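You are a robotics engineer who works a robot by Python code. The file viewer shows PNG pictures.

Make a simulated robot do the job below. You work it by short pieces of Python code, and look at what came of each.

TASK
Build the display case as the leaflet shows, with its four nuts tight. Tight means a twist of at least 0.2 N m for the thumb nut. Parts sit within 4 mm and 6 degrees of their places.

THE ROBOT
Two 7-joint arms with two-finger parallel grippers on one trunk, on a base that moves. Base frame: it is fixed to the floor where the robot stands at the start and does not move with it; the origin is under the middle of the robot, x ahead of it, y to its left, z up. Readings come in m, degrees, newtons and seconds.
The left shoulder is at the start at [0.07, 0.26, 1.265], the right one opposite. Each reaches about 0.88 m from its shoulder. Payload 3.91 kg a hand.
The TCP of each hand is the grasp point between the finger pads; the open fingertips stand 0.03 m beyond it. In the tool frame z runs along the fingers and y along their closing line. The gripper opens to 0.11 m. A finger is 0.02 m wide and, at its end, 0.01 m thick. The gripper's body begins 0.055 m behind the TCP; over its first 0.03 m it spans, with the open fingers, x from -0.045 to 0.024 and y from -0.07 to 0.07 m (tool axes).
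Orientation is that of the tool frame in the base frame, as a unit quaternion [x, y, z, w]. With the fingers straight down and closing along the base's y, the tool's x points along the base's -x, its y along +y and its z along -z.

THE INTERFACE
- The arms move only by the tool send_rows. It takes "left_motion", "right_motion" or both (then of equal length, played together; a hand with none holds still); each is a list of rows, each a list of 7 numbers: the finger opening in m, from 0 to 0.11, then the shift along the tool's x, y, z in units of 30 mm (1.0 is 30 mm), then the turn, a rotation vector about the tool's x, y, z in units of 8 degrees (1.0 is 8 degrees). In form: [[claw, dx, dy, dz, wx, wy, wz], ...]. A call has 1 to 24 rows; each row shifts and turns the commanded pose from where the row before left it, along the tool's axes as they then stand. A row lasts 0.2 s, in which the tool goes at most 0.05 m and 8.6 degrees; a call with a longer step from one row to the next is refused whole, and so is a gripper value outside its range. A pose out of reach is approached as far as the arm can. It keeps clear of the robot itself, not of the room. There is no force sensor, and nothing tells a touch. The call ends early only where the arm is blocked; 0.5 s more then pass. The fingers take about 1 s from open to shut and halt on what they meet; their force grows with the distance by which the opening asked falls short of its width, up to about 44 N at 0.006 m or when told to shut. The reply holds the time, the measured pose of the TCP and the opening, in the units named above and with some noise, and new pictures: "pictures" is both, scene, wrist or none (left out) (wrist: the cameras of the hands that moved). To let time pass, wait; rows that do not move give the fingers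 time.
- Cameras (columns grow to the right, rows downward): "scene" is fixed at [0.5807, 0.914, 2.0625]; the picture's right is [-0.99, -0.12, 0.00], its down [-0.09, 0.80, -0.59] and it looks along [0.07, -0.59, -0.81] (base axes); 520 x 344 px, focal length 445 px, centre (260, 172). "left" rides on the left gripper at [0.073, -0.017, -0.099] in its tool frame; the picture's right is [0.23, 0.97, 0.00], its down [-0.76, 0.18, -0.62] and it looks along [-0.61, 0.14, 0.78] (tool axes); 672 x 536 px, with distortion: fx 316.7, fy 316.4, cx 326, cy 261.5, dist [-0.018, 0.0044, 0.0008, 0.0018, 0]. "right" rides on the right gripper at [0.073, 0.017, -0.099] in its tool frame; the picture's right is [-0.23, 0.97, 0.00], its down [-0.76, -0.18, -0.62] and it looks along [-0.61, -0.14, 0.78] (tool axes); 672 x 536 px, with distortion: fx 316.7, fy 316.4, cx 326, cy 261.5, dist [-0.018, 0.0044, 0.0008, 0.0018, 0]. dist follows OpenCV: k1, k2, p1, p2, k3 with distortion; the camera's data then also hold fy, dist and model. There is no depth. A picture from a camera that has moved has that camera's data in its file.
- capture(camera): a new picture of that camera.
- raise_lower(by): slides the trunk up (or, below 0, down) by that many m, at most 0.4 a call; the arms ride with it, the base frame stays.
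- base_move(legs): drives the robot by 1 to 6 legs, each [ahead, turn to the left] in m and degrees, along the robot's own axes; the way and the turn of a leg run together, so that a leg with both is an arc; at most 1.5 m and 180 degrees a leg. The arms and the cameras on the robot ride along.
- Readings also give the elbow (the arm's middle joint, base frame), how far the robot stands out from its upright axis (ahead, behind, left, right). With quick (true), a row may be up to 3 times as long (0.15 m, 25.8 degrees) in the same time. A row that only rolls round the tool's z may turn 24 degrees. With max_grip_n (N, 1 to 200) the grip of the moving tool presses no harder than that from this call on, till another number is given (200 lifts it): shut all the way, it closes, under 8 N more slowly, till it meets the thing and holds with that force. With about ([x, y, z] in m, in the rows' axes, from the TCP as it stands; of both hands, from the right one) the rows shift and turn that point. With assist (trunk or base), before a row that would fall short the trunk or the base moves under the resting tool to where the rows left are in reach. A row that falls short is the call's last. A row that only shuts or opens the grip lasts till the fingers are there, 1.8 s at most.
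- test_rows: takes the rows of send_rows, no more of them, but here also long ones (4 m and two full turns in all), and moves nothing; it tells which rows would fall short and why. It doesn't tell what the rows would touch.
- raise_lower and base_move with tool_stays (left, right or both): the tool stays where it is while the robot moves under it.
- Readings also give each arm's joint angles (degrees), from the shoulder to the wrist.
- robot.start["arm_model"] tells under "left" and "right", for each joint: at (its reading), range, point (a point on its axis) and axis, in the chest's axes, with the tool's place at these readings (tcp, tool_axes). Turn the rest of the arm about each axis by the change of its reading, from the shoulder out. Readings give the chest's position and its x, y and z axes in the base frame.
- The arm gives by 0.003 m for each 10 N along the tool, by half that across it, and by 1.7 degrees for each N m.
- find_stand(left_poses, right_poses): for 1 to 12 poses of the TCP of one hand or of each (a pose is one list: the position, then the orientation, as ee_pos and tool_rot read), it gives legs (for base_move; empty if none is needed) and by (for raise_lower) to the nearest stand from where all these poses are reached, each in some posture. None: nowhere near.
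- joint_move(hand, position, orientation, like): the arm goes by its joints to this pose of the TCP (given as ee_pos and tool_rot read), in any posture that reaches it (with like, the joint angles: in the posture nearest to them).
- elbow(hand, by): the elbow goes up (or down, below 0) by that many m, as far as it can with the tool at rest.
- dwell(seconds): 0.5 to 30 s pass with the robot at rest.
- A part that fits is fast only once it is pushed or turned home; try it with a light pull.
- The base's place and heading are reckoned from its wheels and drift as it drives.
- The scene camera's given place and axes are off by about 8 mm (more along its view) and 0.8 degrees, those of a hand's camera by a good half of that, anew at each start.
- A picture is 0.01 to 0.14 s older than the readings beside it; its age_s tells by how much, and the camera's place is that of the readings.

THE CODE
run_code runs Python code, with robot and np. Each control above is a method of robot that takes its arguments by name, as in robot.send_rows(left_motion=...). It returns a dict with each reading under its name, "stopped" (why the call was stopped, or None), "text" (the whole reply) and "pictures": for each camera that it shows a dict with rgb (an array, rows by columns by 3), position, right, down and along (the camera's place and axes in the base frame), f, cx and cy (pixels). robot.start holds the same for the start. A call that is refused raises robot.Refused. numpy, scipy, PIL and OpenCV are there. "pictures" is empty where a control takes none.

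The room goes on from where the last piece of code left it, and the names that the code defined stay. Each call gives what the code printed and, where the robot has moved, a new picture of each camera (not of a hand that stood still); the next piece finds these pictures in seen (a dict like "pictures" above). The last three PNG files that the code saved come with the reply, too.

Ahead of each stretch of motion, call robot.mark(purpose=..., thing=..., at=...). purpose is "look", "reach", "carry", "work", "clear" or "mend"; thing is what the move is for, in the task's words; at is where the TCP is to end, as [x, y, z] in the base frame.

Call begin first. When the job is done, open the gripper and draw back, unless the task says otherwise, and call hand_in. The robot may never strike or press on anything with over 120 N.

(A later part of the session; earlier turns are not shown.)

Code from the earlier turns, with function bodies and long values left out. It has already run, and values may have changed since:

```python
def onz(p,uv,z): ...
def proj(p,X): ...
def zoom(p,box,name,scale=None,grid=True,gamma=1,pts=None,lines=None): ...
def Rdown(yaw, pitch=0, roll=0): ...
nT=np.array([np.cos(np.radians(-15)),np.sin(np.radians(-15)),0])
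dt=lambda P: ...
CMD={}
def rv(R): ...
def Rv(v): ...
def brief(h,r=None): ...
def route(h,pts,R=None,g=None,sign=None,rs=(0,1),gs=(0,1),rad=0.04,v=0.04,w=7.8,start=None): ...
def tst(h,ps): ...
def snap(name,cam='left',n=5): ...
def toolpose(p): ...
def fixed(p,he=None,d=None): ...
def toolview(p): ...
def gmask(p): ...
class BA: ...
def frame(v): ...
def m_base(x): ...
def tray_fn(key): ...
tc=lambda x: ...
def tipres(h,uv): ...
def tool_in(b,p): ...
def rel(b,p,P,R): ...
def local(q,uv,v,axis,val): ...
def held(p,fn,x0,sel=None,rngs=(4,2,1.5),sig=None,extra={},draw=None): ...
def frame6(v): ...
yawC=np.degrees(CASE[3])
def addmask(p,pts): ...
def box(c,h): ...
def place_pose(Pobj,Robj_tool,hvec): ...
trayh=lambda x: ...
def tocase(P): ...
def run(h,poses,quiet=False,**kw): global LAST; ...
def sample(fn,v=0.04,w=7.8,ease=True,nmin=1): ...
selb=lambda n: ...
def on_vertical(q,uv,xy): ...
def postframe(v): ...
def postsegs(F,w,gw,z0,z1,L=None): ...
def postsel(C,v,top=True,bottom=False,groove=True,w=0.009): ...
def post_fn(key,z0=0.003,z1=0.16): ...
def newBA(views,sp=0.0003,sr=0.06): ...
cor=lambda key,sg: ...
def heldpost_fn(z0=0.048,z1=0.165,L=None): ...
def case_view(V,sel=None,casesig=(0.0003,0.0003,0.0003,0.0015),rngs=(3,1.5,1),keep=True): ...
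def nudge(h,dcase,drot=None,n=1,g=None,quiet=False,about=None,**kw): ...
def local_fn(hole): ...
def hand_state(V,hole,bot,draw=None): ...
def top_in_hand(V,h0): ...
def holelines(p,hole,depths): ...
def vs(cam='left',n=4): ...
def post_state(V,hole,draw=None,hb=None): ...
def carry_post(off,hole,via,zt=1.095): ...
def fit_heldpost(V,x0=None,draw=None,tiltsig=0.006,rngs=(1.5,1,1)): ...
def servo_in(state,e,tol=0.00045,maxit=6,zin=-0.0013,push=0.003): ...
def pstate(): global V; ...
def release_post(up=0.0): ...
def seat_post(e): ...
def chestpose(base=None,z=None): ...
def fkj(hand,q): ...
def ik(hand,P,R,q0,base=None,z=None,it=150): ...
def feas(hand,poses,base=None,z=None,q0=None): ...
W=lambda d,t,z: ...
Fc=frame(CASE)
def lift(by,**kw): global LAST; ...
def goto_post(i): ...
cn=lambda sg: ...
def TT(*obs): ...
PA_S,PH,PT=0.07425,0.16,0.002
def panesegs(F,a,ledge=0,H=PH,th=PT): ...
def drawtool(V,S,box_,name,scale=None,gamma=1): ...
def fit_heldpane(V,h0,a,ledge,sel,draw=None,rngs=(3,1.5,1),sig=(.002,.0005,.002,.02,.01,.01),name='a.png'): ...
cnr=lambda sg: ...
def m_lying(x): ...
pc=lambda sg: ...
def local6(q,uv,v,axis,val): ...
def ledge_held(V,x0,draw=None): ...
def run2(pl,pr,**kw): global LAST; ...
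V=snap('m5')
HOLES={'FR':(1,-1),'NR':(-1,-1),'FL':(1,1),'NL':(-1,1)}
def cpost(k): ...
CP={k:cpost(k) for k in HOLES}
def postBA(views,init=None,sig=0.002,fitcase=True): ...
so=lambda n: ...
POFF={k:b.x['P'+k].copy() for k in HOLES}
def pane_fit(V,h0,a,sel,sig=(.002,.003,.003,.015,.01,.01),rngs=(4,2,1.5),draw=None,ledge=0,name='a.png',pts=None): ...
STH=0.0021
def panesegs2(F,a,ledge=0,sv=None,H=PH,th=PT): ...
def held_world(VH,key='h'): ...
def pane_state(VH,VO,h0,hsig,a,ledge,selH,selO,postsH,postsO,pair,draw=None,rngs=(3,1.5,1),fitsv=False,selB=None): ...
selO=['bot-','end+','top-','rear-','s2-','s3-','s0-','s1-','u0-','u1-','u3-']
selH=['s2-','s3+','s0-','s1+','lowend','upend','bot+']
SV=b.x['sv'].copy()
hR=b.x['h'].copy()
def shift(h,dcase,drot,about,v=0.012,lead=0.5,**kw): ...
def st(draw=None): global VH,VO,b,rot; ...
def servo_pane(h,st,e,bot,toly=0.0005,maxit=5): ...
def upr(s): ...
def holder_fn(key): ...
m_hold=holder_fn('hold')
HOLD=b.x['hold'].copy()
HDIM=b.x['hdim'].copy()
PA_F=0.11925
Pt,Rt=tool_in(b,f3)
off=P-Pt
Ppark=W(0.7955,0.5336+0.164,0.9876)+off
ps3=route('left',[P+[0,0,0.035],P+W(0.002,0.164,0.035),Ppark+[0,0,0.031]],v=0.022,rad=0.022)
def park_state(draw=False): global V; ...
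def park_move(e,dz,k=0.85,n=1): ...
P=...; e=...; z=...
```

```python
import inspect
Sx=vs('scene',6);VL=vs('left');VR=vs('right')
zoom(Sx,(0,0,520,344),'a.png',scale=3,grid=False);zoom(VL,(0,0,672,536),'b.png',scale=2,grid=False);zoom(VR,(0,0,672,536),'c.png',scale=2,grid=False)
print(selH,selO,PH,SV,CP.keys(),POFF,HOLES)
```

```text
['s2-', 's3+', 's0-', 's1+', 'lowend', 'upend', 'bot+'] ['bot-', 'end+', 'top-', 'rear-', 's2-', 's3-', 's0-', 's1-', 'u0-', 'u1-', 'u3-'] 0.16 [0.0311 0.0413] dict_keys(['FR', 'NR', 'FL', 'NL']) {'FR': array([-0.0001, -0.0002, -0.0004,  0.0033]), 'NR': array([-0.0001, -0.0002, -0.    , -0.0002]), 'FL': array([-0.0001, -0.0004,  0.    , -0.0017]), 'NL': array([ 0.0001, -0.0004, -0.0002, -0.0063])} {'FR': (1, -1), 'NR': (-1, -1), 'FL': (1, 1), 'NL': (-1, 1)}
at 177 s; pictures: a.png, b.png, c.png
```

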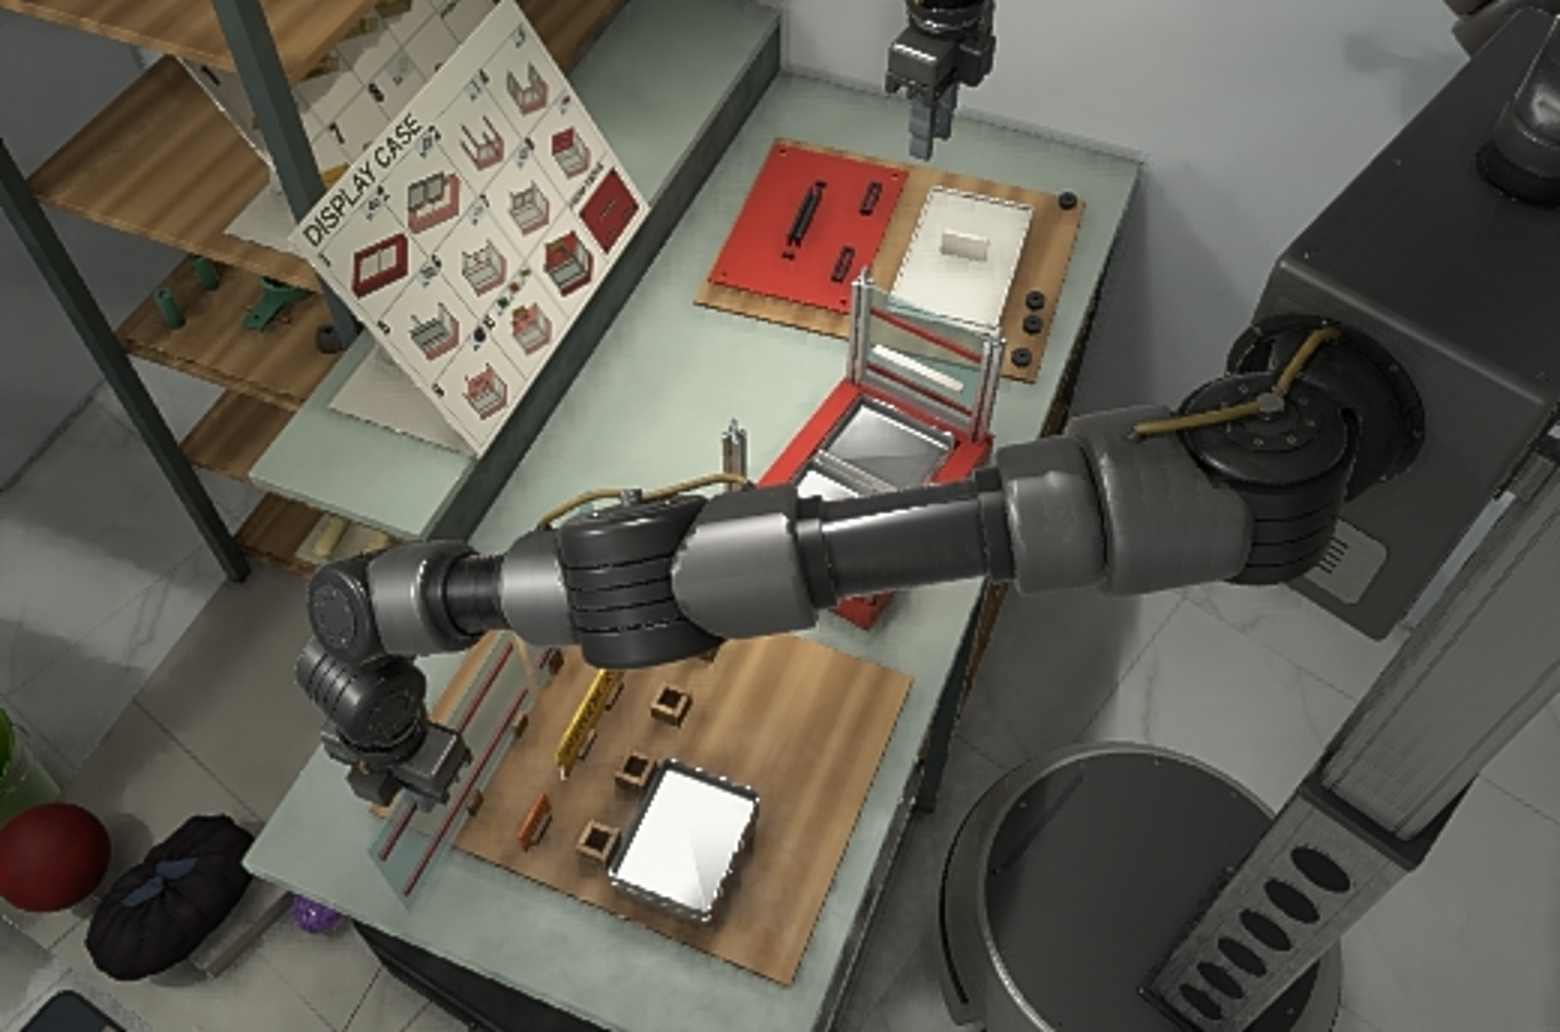

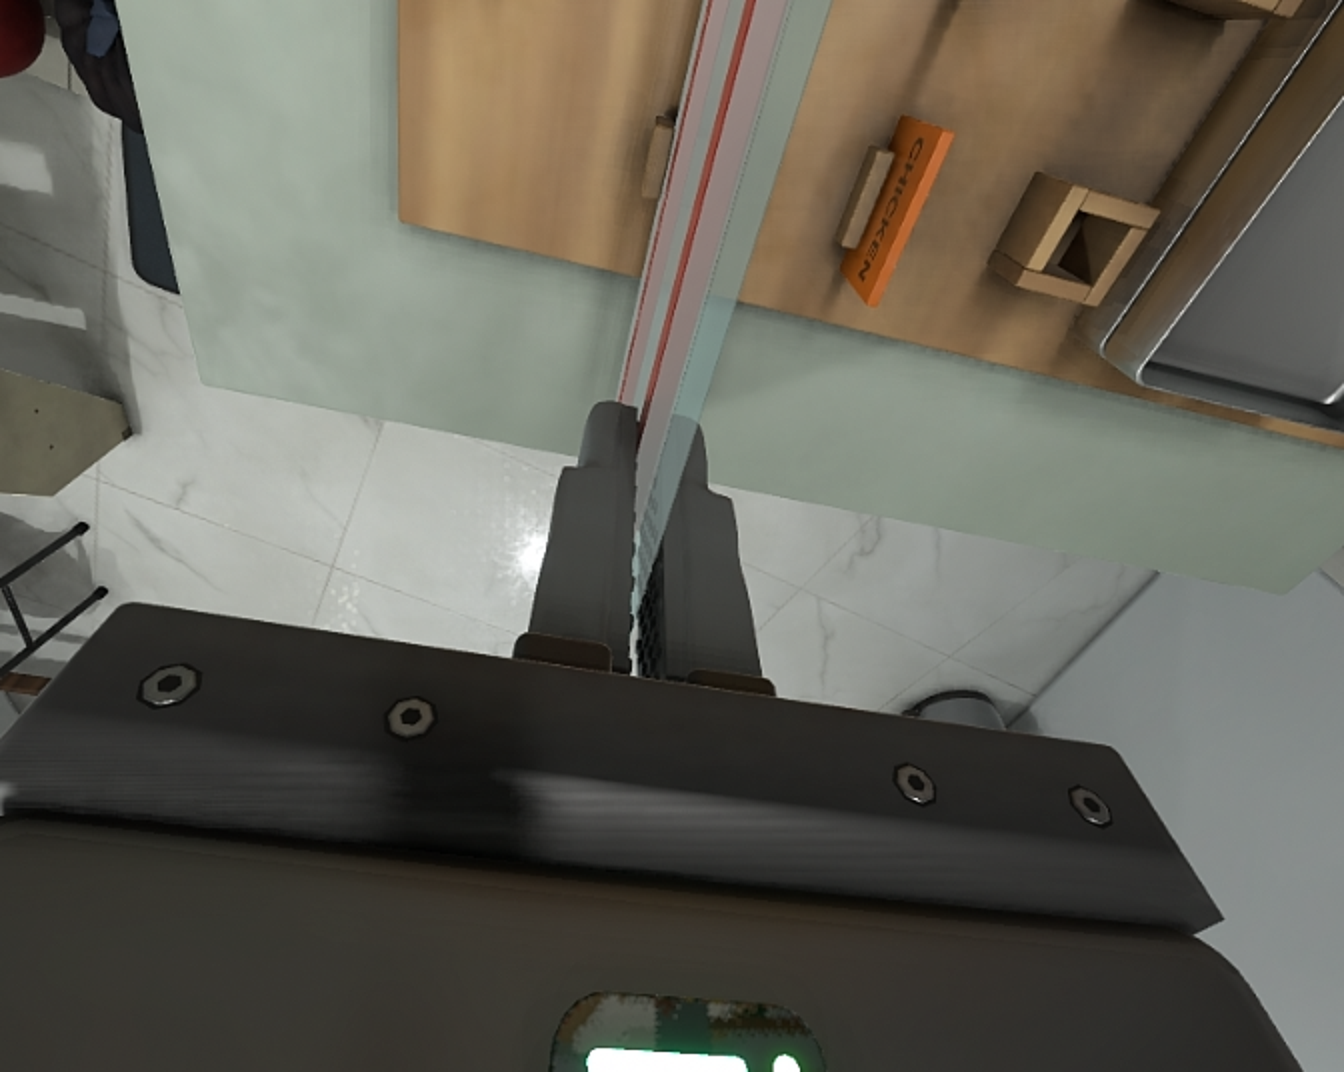

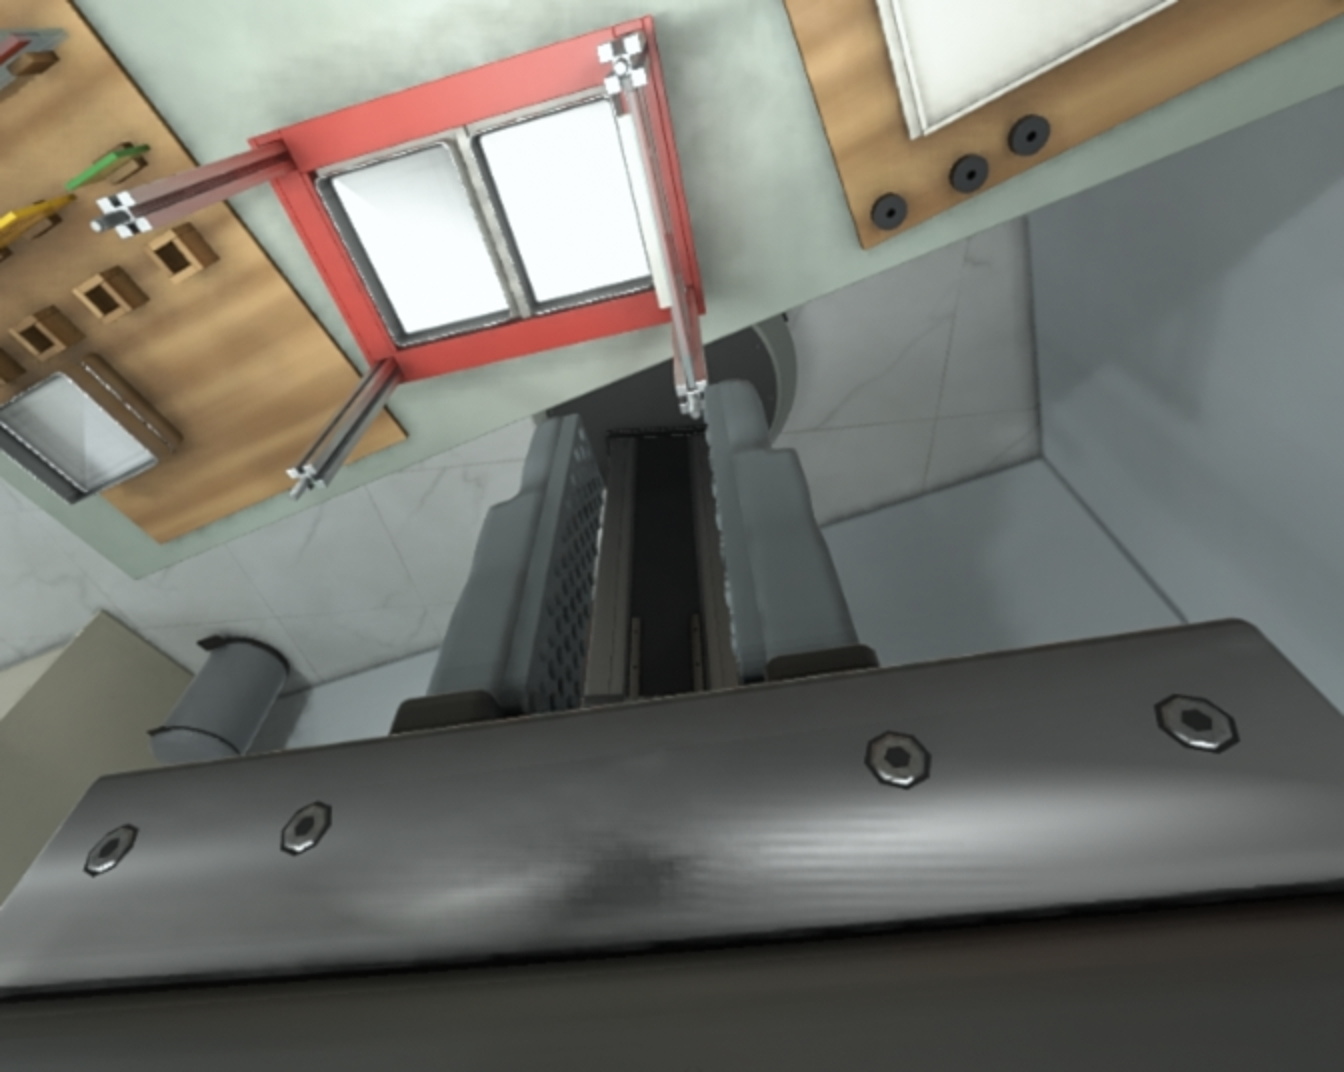

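```python
P,R,g=CMD['left'];print(dt(P))
robot.mark(purpose='clear',thing='front pane',at=(P+[0,0,0.06]).tolist())
run('left',[(P,R,0.025)],quiet=True)
V1=vs('left');zoom(V1,(200,0,520,340),'a.png',scale=3,grid=False)
Hs=W(0.799,0.422,1.052)
print(feas('left',[('hover',Hs,Rdown(75)),('grip',W(0.799,0.422,0.987),Rdown(75)),('up',W(0.799,0.422,1.10),Rdown(75))]))
robot.mark(purpose='reach',thing='second side pane',at=W(0.799,0.422,0.987).tolist())
ps=route('left',[P+[0,0,0.075],W(0.799,0.422,1.063),Hs],rad=0.02,v=0.03,g=0.03)
tst('left',ps)
run('left',ps)
V2=vs('left',6);zoom(V2,(0,0,672,400),'b.png',scale=2,grid=False)
Sx=vs('scene',6);zoom(Sx,(90,170,270,330),'c.png',scale=7)
```

```text
[[0.7943 0.7012 0.9876]]
hover:21(j5) grip:25(j5) up:19(j5)
14 every row is in reach
left t 181.6 pos [0.8797, 0.1996, 1.0529] err mm [-1.3 -1.2  0.9] deg [-0.04 -0.32 -0.29] grip 0.0297 q [90.6, 35.7, -117.6, 63.8, -65.3, 11.8, -129.8] chest z 1.4186 
    cam-cmd [-0.6 -2.3  0.6] [ 0.02 -0.32 -0.33]
at 182 s; pictures: scene, left, a.png, b.png, c.png
```

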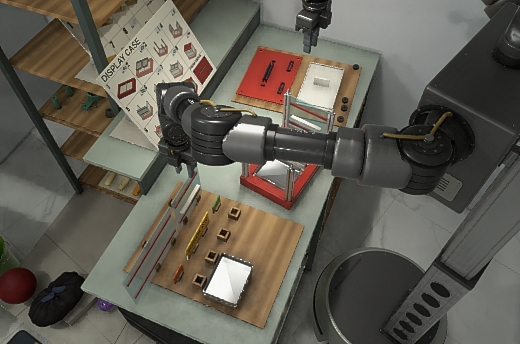

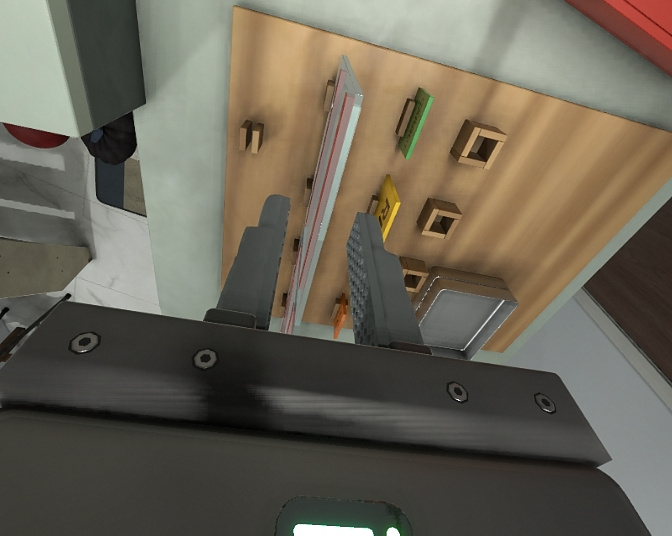

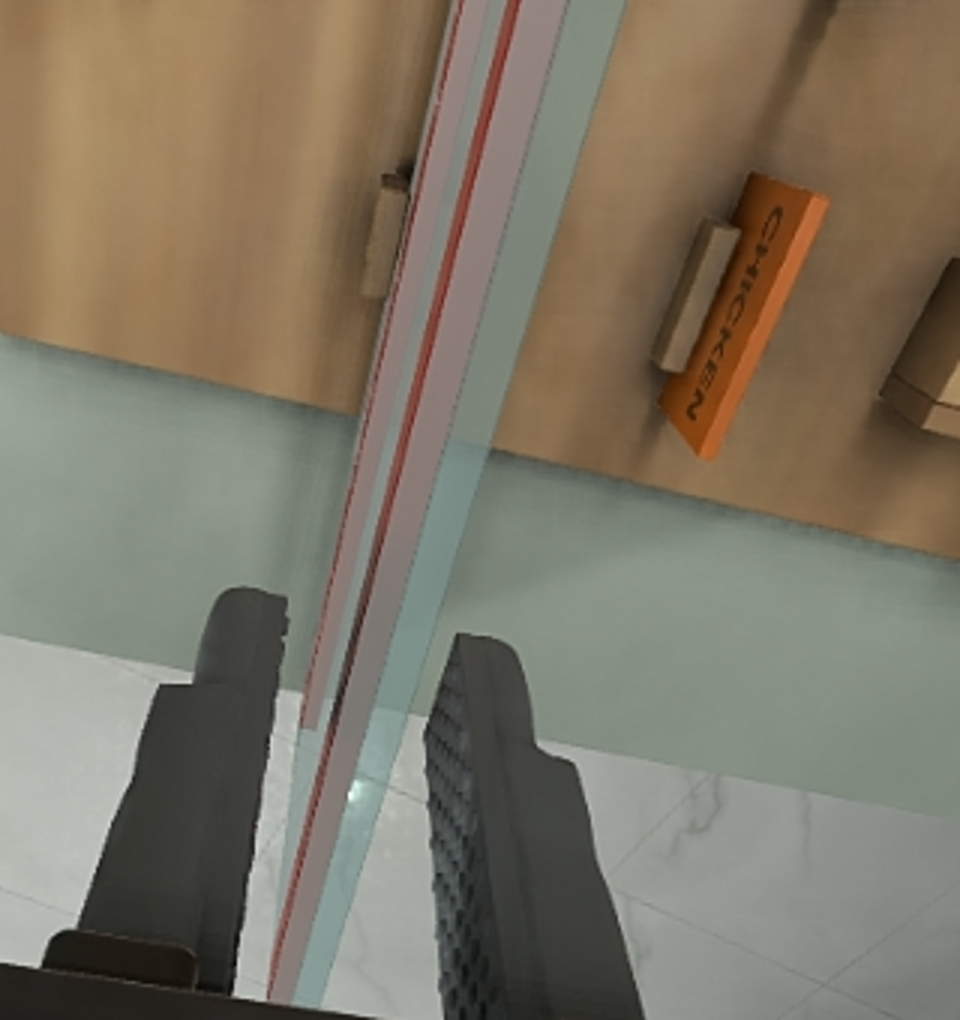

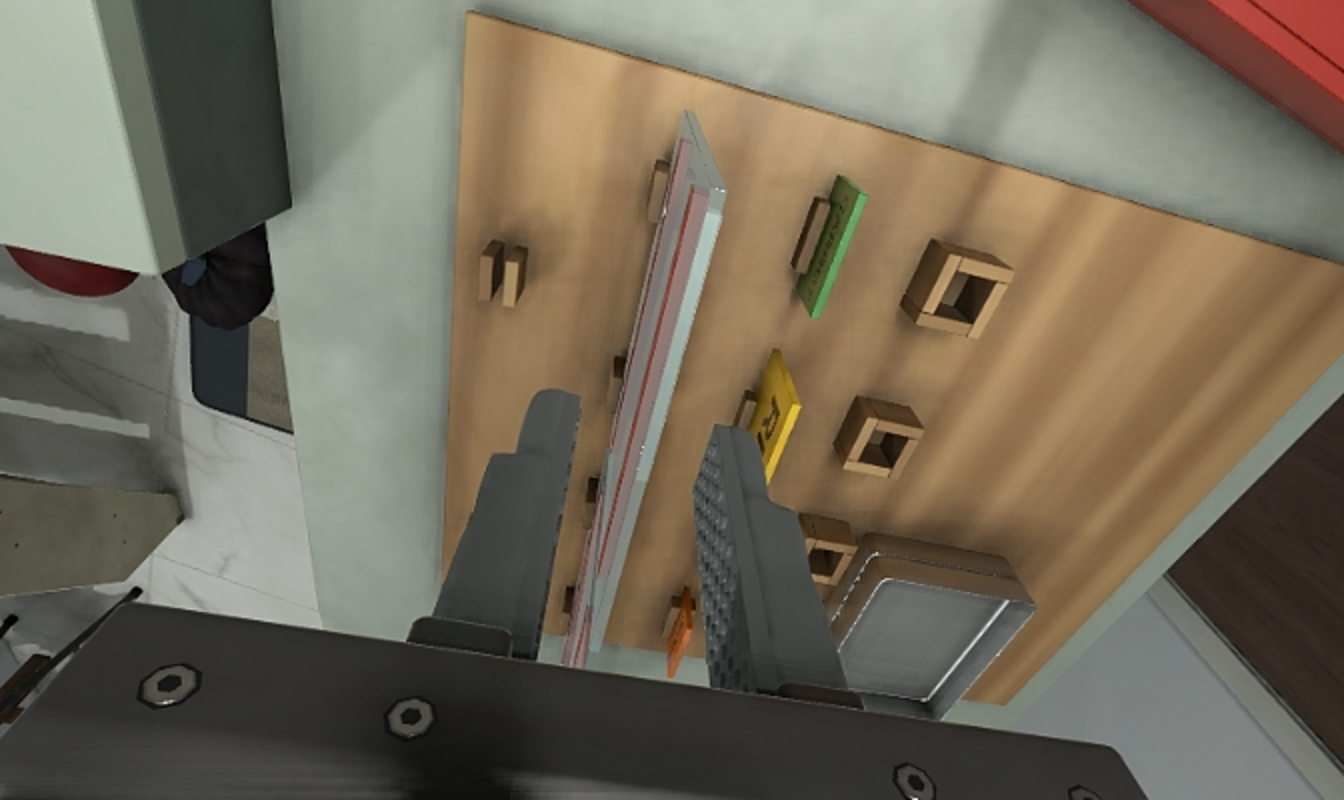

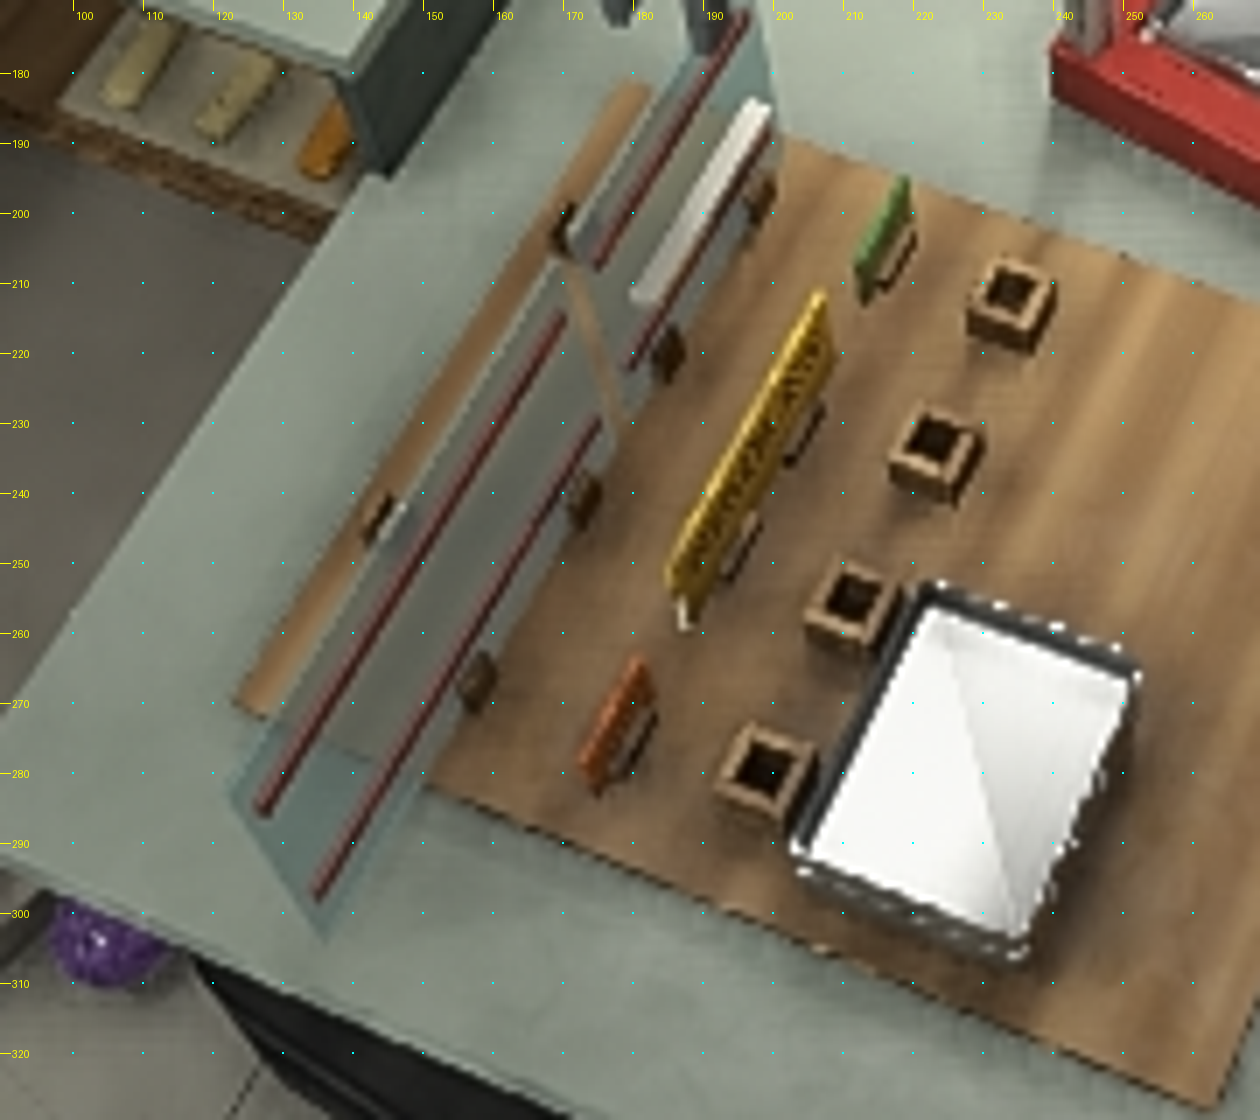

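```python
q=fixed(V2)
zoom(V2,(300,45,380,145),'a.png',scale=11)
zoom(V2,(270,200,350,340),'b.png',scale=8)
for uv in [(362,95),(356.5,94)]: print(dt(onz(q,uv,1.0055)))
print(dt(onz(q,(344,55),0.8505)))
print(toolpose(V2)[0],dt(toolpose(V2)[0]), hR, STH, PT)
```

```text
[[0.7928 0.3671 1.0055]]
[[0.7951 0.3672 1.0055]]
[[0.794  0.3672 0.8505]]
[0.8801 0.1991 1.0528] [[0.7986 0.4201 1.0528]] [-0.0214 -0.0004 -0.0172 -0.0018  0.0044 -0.0021] 0.0021 0.002
at 182 s; pictures: a.png, b.png
```

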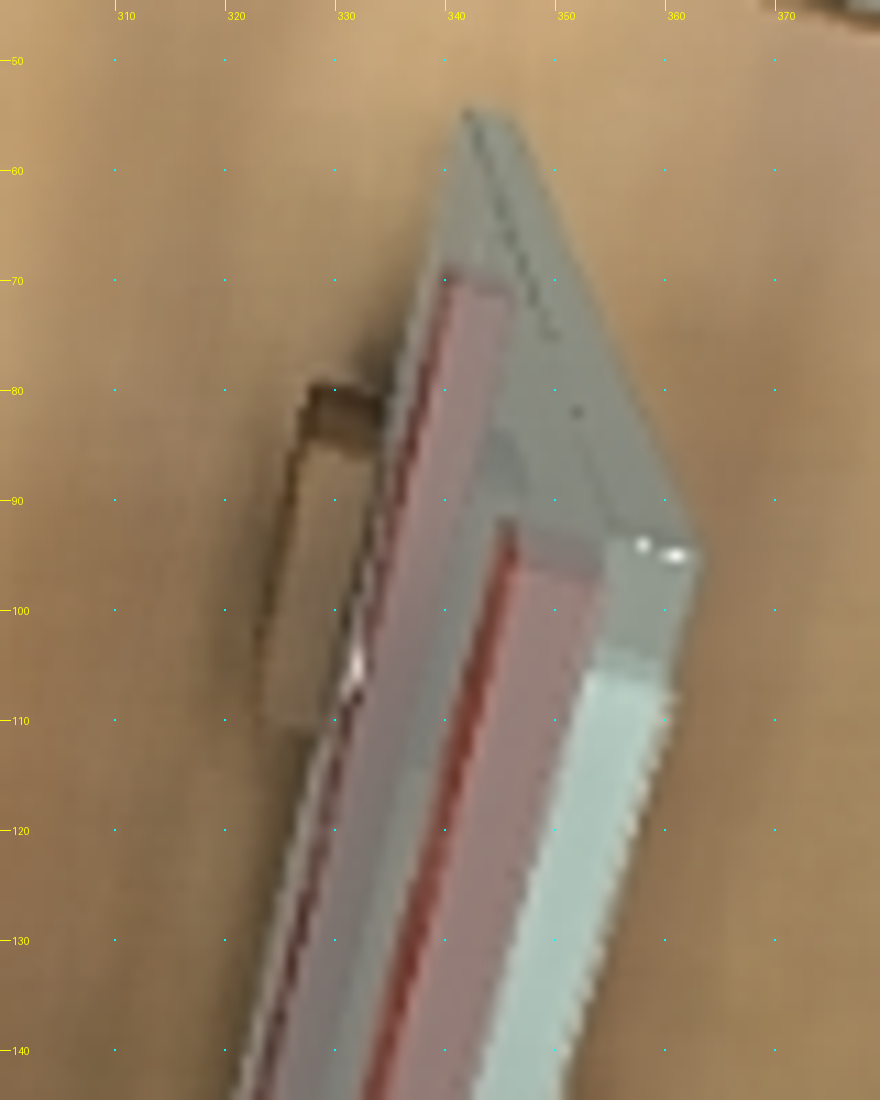

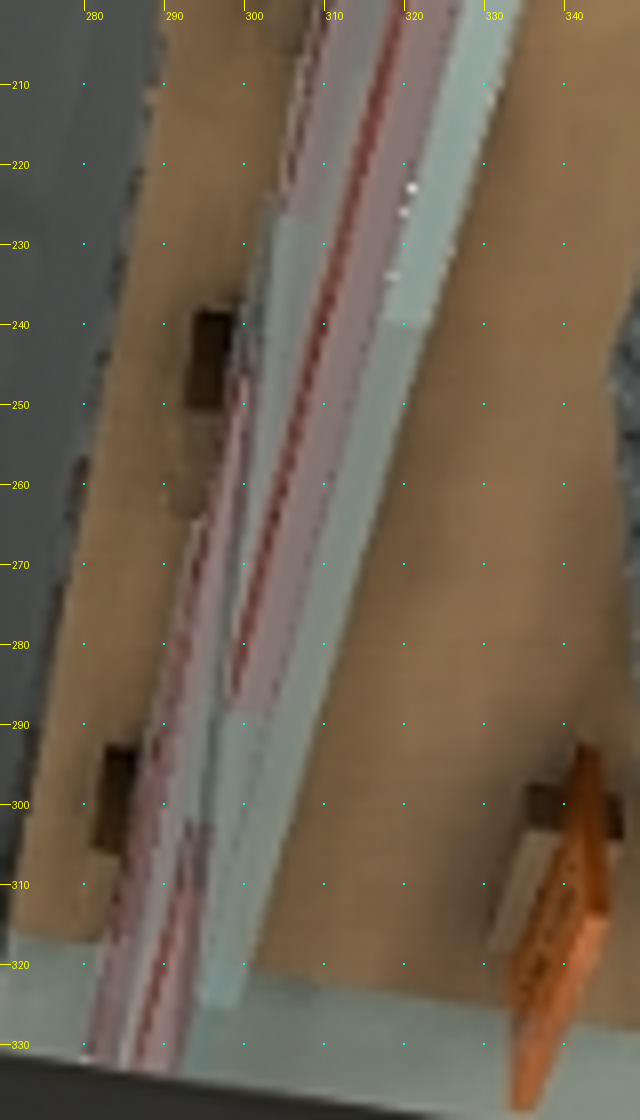

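```python
a=PA_S
Rg=Rdown(75)
b=newBA([V2]);b.par('p',np.r_[W(0.795,0.4415,1.0055),0,0,0],[.004,.004,.0007,.03,.03,.02])
def Fp(x):
    R=Rv(x['p'][3:])@Rg;o=x['p'][:3];return lambda X:np.array(X,float)@R.T+o
b.addpt(V2,lambda x:Fp(x)([[a,-PT,0],[a,PT,0],[-a,-PT,0],[-a,PT,0],[a,-PT,PH-.005],[a,PT,PH-.005]]),[(355,92.3),(363.5,94.8),(294.3,325),(299.5,325.5),(341.7,54.3),(346,55.3)],0.7)
b.solve()
F=Fp(b.x);print(dt(F([[a,0,0],[-a,0,0],[a,0,PH],[-a,0,PH]])),np.degrees(b.x['p'][3:]))
fn=lambda x:panesegs2(Fp(x),a,1)
q=b.posed(V2)
L=[proj(q,np.linspace(A,B,8)) for n,A,B,m in fn(b.x) if n.endswith('-') or n in('top+','end+','lout','lend')]
zoom(V2,(280,45,380,205),'a.png',scale=7,lines=L)
```

```text
[[0.7941 0.3668 1.0054]
 [0.7944 0.5153 1.0057]
 [0.7942 0.3671 0.8454]
 [0.7946 0.5156 0.8457]] [ 0.0786 -0.0737 -0.1383]
at 182 s; pictures: a.png
```

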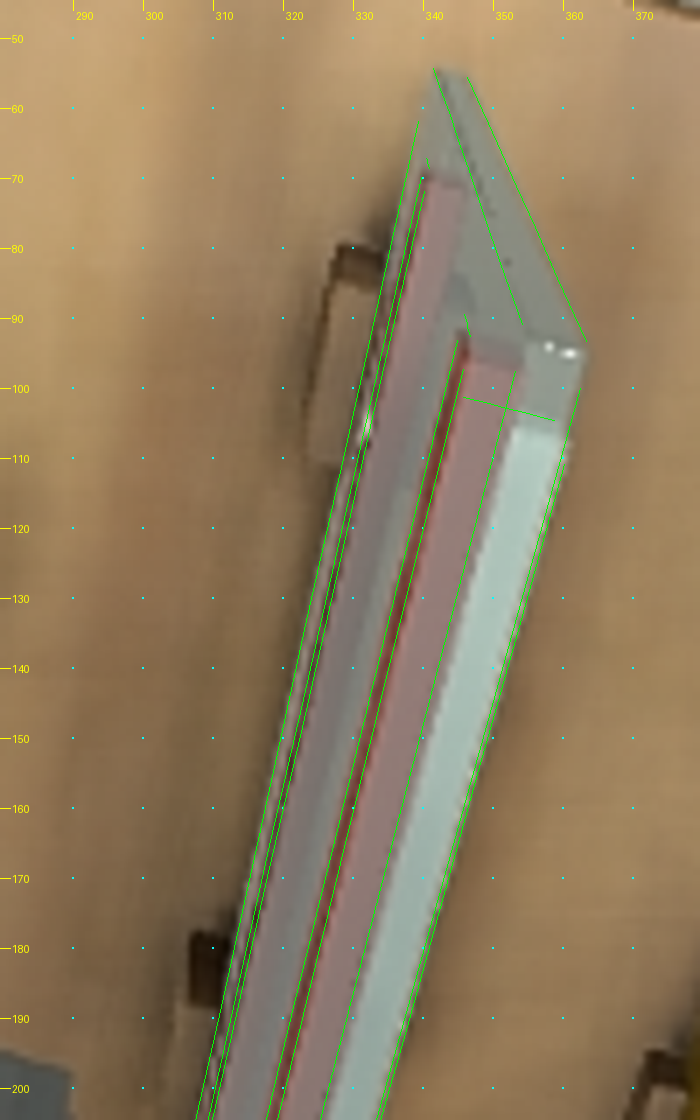

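```python
Gp=W(0.7947,0.4235,0.9878)
robot.mark(purpose='reach',thing='second side pane',at=Gp.tolist())
ps=route('left',[Gp+[0,0,0.04],Gp],R=Rdown(75.15),rs=(0,.4),rad=0.01,v=0.02,g=0.022,gs=(0.5,1))
run('left',ps)
V3=vs('left',5);Pt,Rt=toolpose(V3);print(dt(Pt),np.degrees(rv(Rt@Rg.T)))
q=fixed(V3);L=[proj(q,np.linspace(A,B,8)) for n,A,B,m in fn(b.x) if n.endswith('-') or n in('top+','end+','lout','lend')]
zoom(V3,(230,0,450,340),'a.png',scale=3,lines=L)
```

```text
left t 183.2 pos [0.8735, 0.2013, 0.9863] err mm [-3.7 -2.1 -1.5] deg [ 0.14 -0.18 -0.42] grip 0.0215 q [83.3, 33.4, -118.3, 58.4, -59.3, 10.9, -130.8] chest z 1.4174 
    cam-cmd [-2.8 -3.7  1. ] [ 0.2  -0.24 -0.29]
[[0.7923 0.4198 0.9875]] [ 0.2001 -0.2405 -0.1414]
at 183 s; pictures: scene, left, a.png
```

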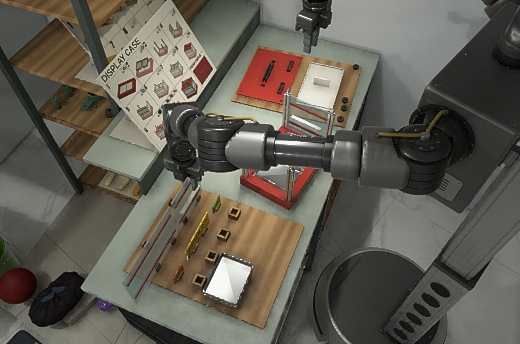

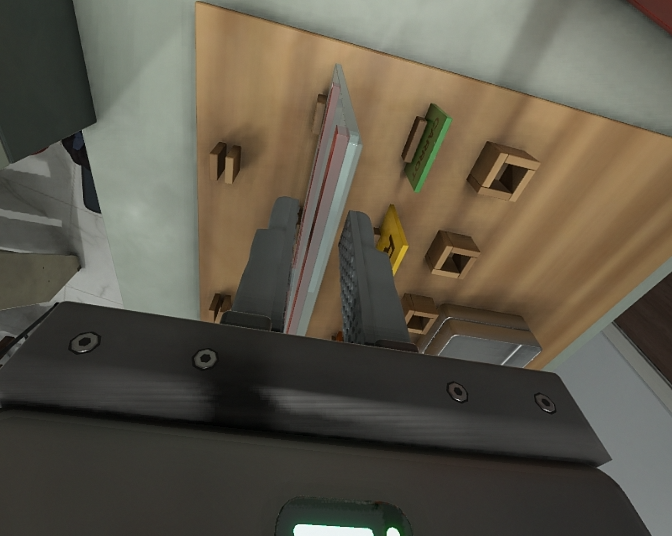

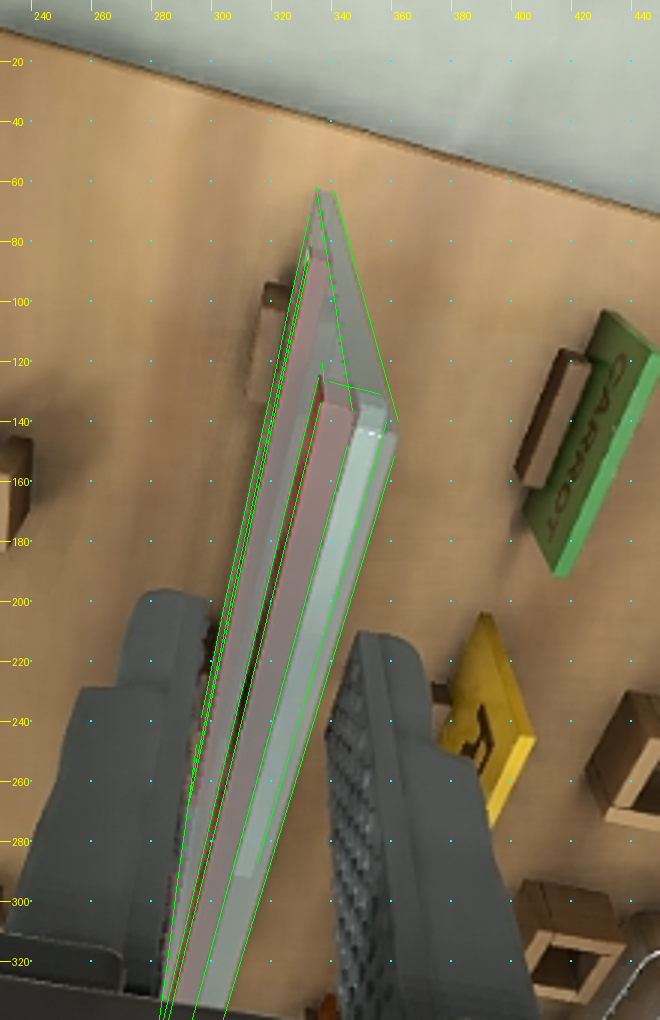

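```python
P,R,g=CMD['left']
P1=P+0.0017*nT
run('left',[(P+0.001*nT,R,0.012),(P1,R,0.012),(P1,R,0.0)],max_grip_n=200,quiet=True)
brief('left')
robot.mark(purpose='carry',thing='second side pane',at=(Fc([0.02,0.125,0.161-0.017])).tolist())
run('left',route('left',[P1+[0,0,0.05]],v=0.015))
V4=vs('left',6)
def pane_fit2(V,h0,a,sel,ledge=0,sig=(.002,.001,.0015,.01,.01,.01),rngs=(3,2,1.2),draw=None,pts=None,name='a.png'):
    q=toolview(V);q['cam']='scene';q['name']='tool';q['mask']=gmask(V)
    b=BA();b.par('h',h0,sig);b.view(q,1e-6,1e-4)
    if pts:
        b.addpt(q,lambda x:frame6(x['h'])([p_[0] for p_ in pts]),[p_[1] for p_ in pts],0.6);b.solve()
    if sel: b.add(q,lambda x:panesegs2(frame6(x['h']),a,ledge),sel);b.fit(rngs)
    h=b.x['h'];F=frame6(h)
    print('pane',(h*1000).round(2),'+-',(b.sd['h']*1000).round(1),'corners',(F([[a,0,PH],[-a,0,PH]])*1000).round(2).tolist(),[(len(d),round(float(np.sqrt(np.mean(d**2))),2)) for d in b.res(b.x,True)])
    if draw:
        L=[proj(q,np.linspace(A,B,8)) for n,A,B,m in panesegs2(F,a,ledge) if n in (sel or ['end+','end-','top+','top-','bot-','lowend','upend'])]
        U=np.vstack([o[5] for o in b.obs]) if sel else None
        zoom(V,draw,name,lines=L,pts=U)
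    return h
zoom(V4,(300,50,380,170),'b.png',scale=9)
h=pane_fit2(V4,np.array([-0.021,0,-0.018,0,0,0]),PA_S,None,1,draw=(270,40,400,330),pts=[([PA_S,0,0],(350,144))])
```

```text
left t 183.9 pos [0.8756, 0.2015, 0.9889] err mm [-3.3 -1.4  1.1] deg [ 0.23 -0.11 -0.42] grip 0.0033 q [83.2, 33.1, -118.5, 57.5, -59.2, 11.4, -131.3] chest z 1.4174 
left t 185.5 pos [0.8767, 0.2001, 1.0375] err mm [-2.2 -2.8 -0.3] deg [ 0.14 -0.18 -0.42] grip 0.0032 q [90.0, 35.3, -120.0, 64.0, -62.6, 12.4, -128.5] chest z 1.4158 
    cam-cmd [-2.4 -3.1 -0.4] [ 0.05 -0.29 -0.28]
pane [-22.25  -1.91 -17.57   0.    -1.41 -14.2 ] +- [ 0.5  0.6  1.4 10.   9.9  8.1] corners [[51.77, -2.96, 142.53], [-96.72, -0.85, 142.32]] [(2, 0.12)]
at 186 s; pictures: scene, left, b.png, a.png
```

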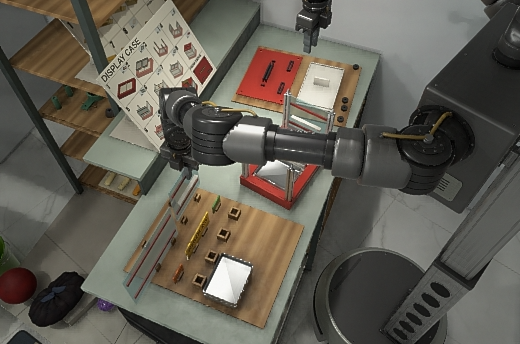

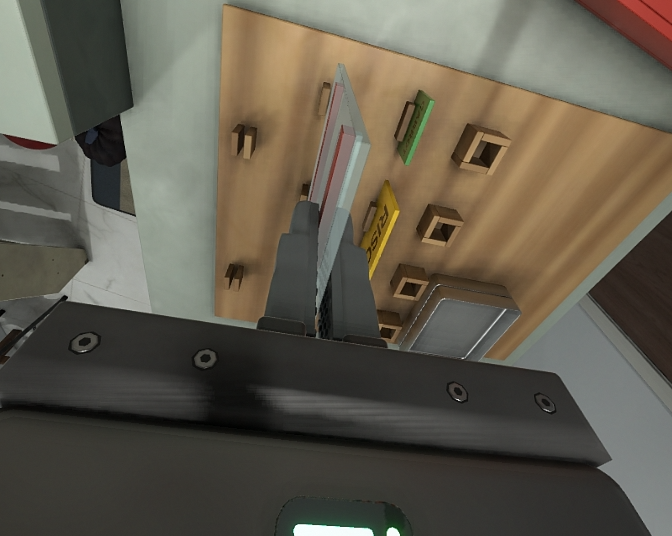

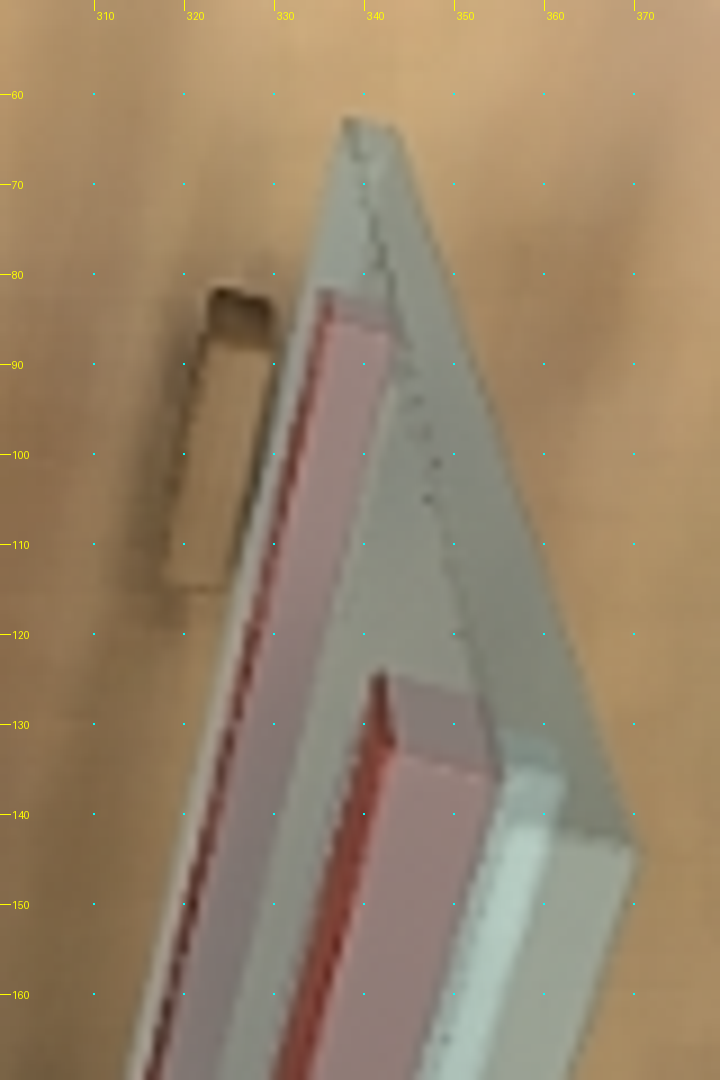

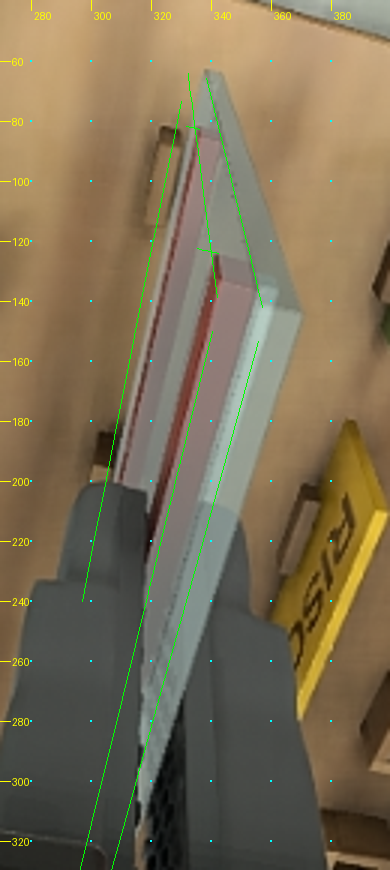

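```python
selHL=['s2+','s3-','s0+','s1-','lowend','upend','bot-','end+','top+']
h=pane_fit2(V4,np.array([-0.021,0,-0.018,0,0,0]),PA_S,None,1,pts=[([PA_S,PT,0],(370.5,144)),([PA_S,-PT,PH-.005],(338,62.5)),([PA_S,PT,PH-.005],(343.3,63.8))])
hL=pane_fit2(V4,h,PA_S,selHL,1,draw=(300,50,380,210))
Rl=Rdown(yawC+180)
Ph=Fc([0.0215,0.1249,0.161+0.1425+0.033])
print(Ph,feas('left',[('hi',Ph,Rl),('low',Ph-[0,0,0.195],Rl)]))
P,R,g=CMD['left']
ps=route('left',[np.r_[P[:2],1.235],Ph+[0,0,0.012]],R=Rl,rs=(0.33,1),rad=0.05,v=0.028,w=5.5)
tst('left',ps)
for p_ in ps: 
    c=p_[0]+np.array([[0.052,0,0.1425],[-0.096,0,0.1425]])@p_[1].T
    print((np.array([tocase(c_) for c_ in c])).round(3).tolist())
```

```text
pane [-20.96  -0.08 -17.88  -1.74   0.95  -0.78] +- [0.4 0.6 1.4 2.3 2.2 8.1] corners [[53.44, 0.14, 142.05], [-95.06, 0.25, 142.19]] [(6, 0.26)]
pane [-21.15  -0.21 -17.33  -2.78  -5.94   4.14] +- [0.4 0.3 1.2 1.6 2.6 3.4] corners [[52.14, 0.54, 143.1], [-96.35, -0.08, 142.22]] [(71, 0.3)]
[0.6708 0.1156 1.2197] hi:21(j5) low:22(j5)
22 every row is in reach
[[0.181, 0.242, 0.021], [0.154, 0.388, 0.021]]
[[0.181, 0.242, 0.039], [0.154, 0.388, 0.039]]
[[0.181, 0.242, 0.066], [0.154, 0.388, 0.066]]
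[[0.181, 0.242, 0.093], [0.154, 0.388, 0.093]]
[[0.181, 0.242, 0.12], [0.154, 0.388, 0.12]]
[[0.181, 0.243, 0.146], [0.153, 0.388, 0.146]]
[[0.186, 0.243, 0.164], [0.145, 0.386, 0.164]]
[[0.188, 0.243, 0.182], [0.134, 0.38, 0.182]]
[[0.186, 0.238, 0.197], [0.12, 0.37, 0.197]]
[[0.18, 0.228, 0.206], [0.102, 0.354, 0.206]]
[[0.172, 0.218, 0.209], [0.083, 0.336, 0.209]]
[[0.164, 0.208, 0.209], [0.064, 0.317, 0.209]]
[[0.156, 0.198, 0.208], [0.046, 0.297, 0.208]]
[[0.147, 0.188, 0.208], [0.028, 0.277, 0.208]]
[[0.137, 0.178, 0.208], [0.011, 0.256, 0.208]]
[[0.128, 0.169, 0.207], [-0.005, 0.235, 0.207]]
[[0.118, 0.16, 0.207], [-0.02, 0.213, 0.207]]
[[0.107, 0.151, 0.207], [-0.035, 0.192, 0.207]]
[[0.096, 0.142, 0.207], [-0.049, 0.169, 0.207]]
[[0.085, 0.134, 0.206], [-0.062, 0.147, 0.206]]
[[0.077, 0.128, 0.206], [-0.071, 0.132, 0.206]]
[[0.073, 0.125, 0.206], [-0.075, 0.125, 0.206]]
at 186 s; pictures: scene, a.png
```

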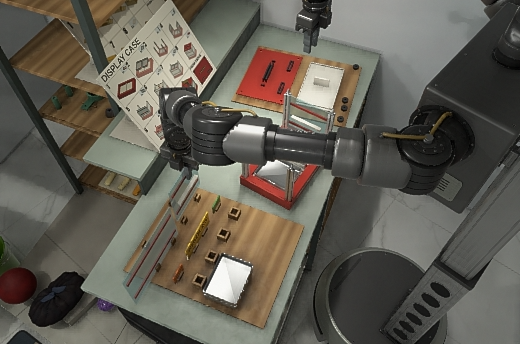

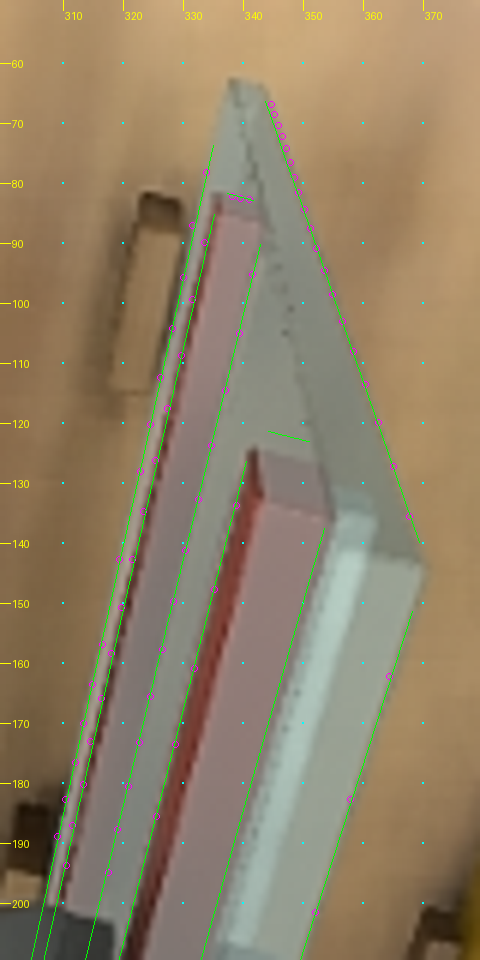

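```python
Ph2=Ph+[0,0,-0.004]
ps=route('left',[np.r_[P[:2],1.235],Ph+[0,0,0.012],Ph2],R=Rl,rs=(0.33,0.93),rad=0.05,v=0.028,w=5.5)
for p_ in ps[-5:]: 
    c=p_[0]+np.array([[0.053,0,0.1425],[-0.096,0,0.1425]])@p_[1].T
    print((np.array([tocase(c_) for c_ in c])).round(3).tolist())
run('left',ps)
VH=vs('left',6);VO=vs('right',6)
zoom(VH,(150,0,500,340),'a.png',scale=3);zoom(VO,(0,30,260,290),'b.png',scale=4)
```

```text
[[0.108, 0.154, 0.207], [-0.039, 0.18, 0.207]]
[[0.097, 0.146, 0.207], [-0.051, 0.159, 0.207]]
[[0.086, 0.138, 0.206], [-0.063, 0.138, 0.206]]
[[0.076, 0.126, 0.199], [-0.073, 0.126, 0.199]]
[[0.074, 0.125, 0.19], [-0.075, 0.125, 0.19]]
left t 190.6 pos [0.6693, 0.1135, 1.2151] err mm [-1.5 -2.1 -0.6] deg [-0.08 -0.34 -0.32] grip 0.0032 q [115.3, 29.8, -115.7, 114.3, -69.8, 14.5, 1.2] chest z 1.4148 
    cam-cmd [-2.5 -2.1 -2.2] [-0.1  -0.31 -0.21]
at 191 s; pictures: scene, left, a.png, b.png
```

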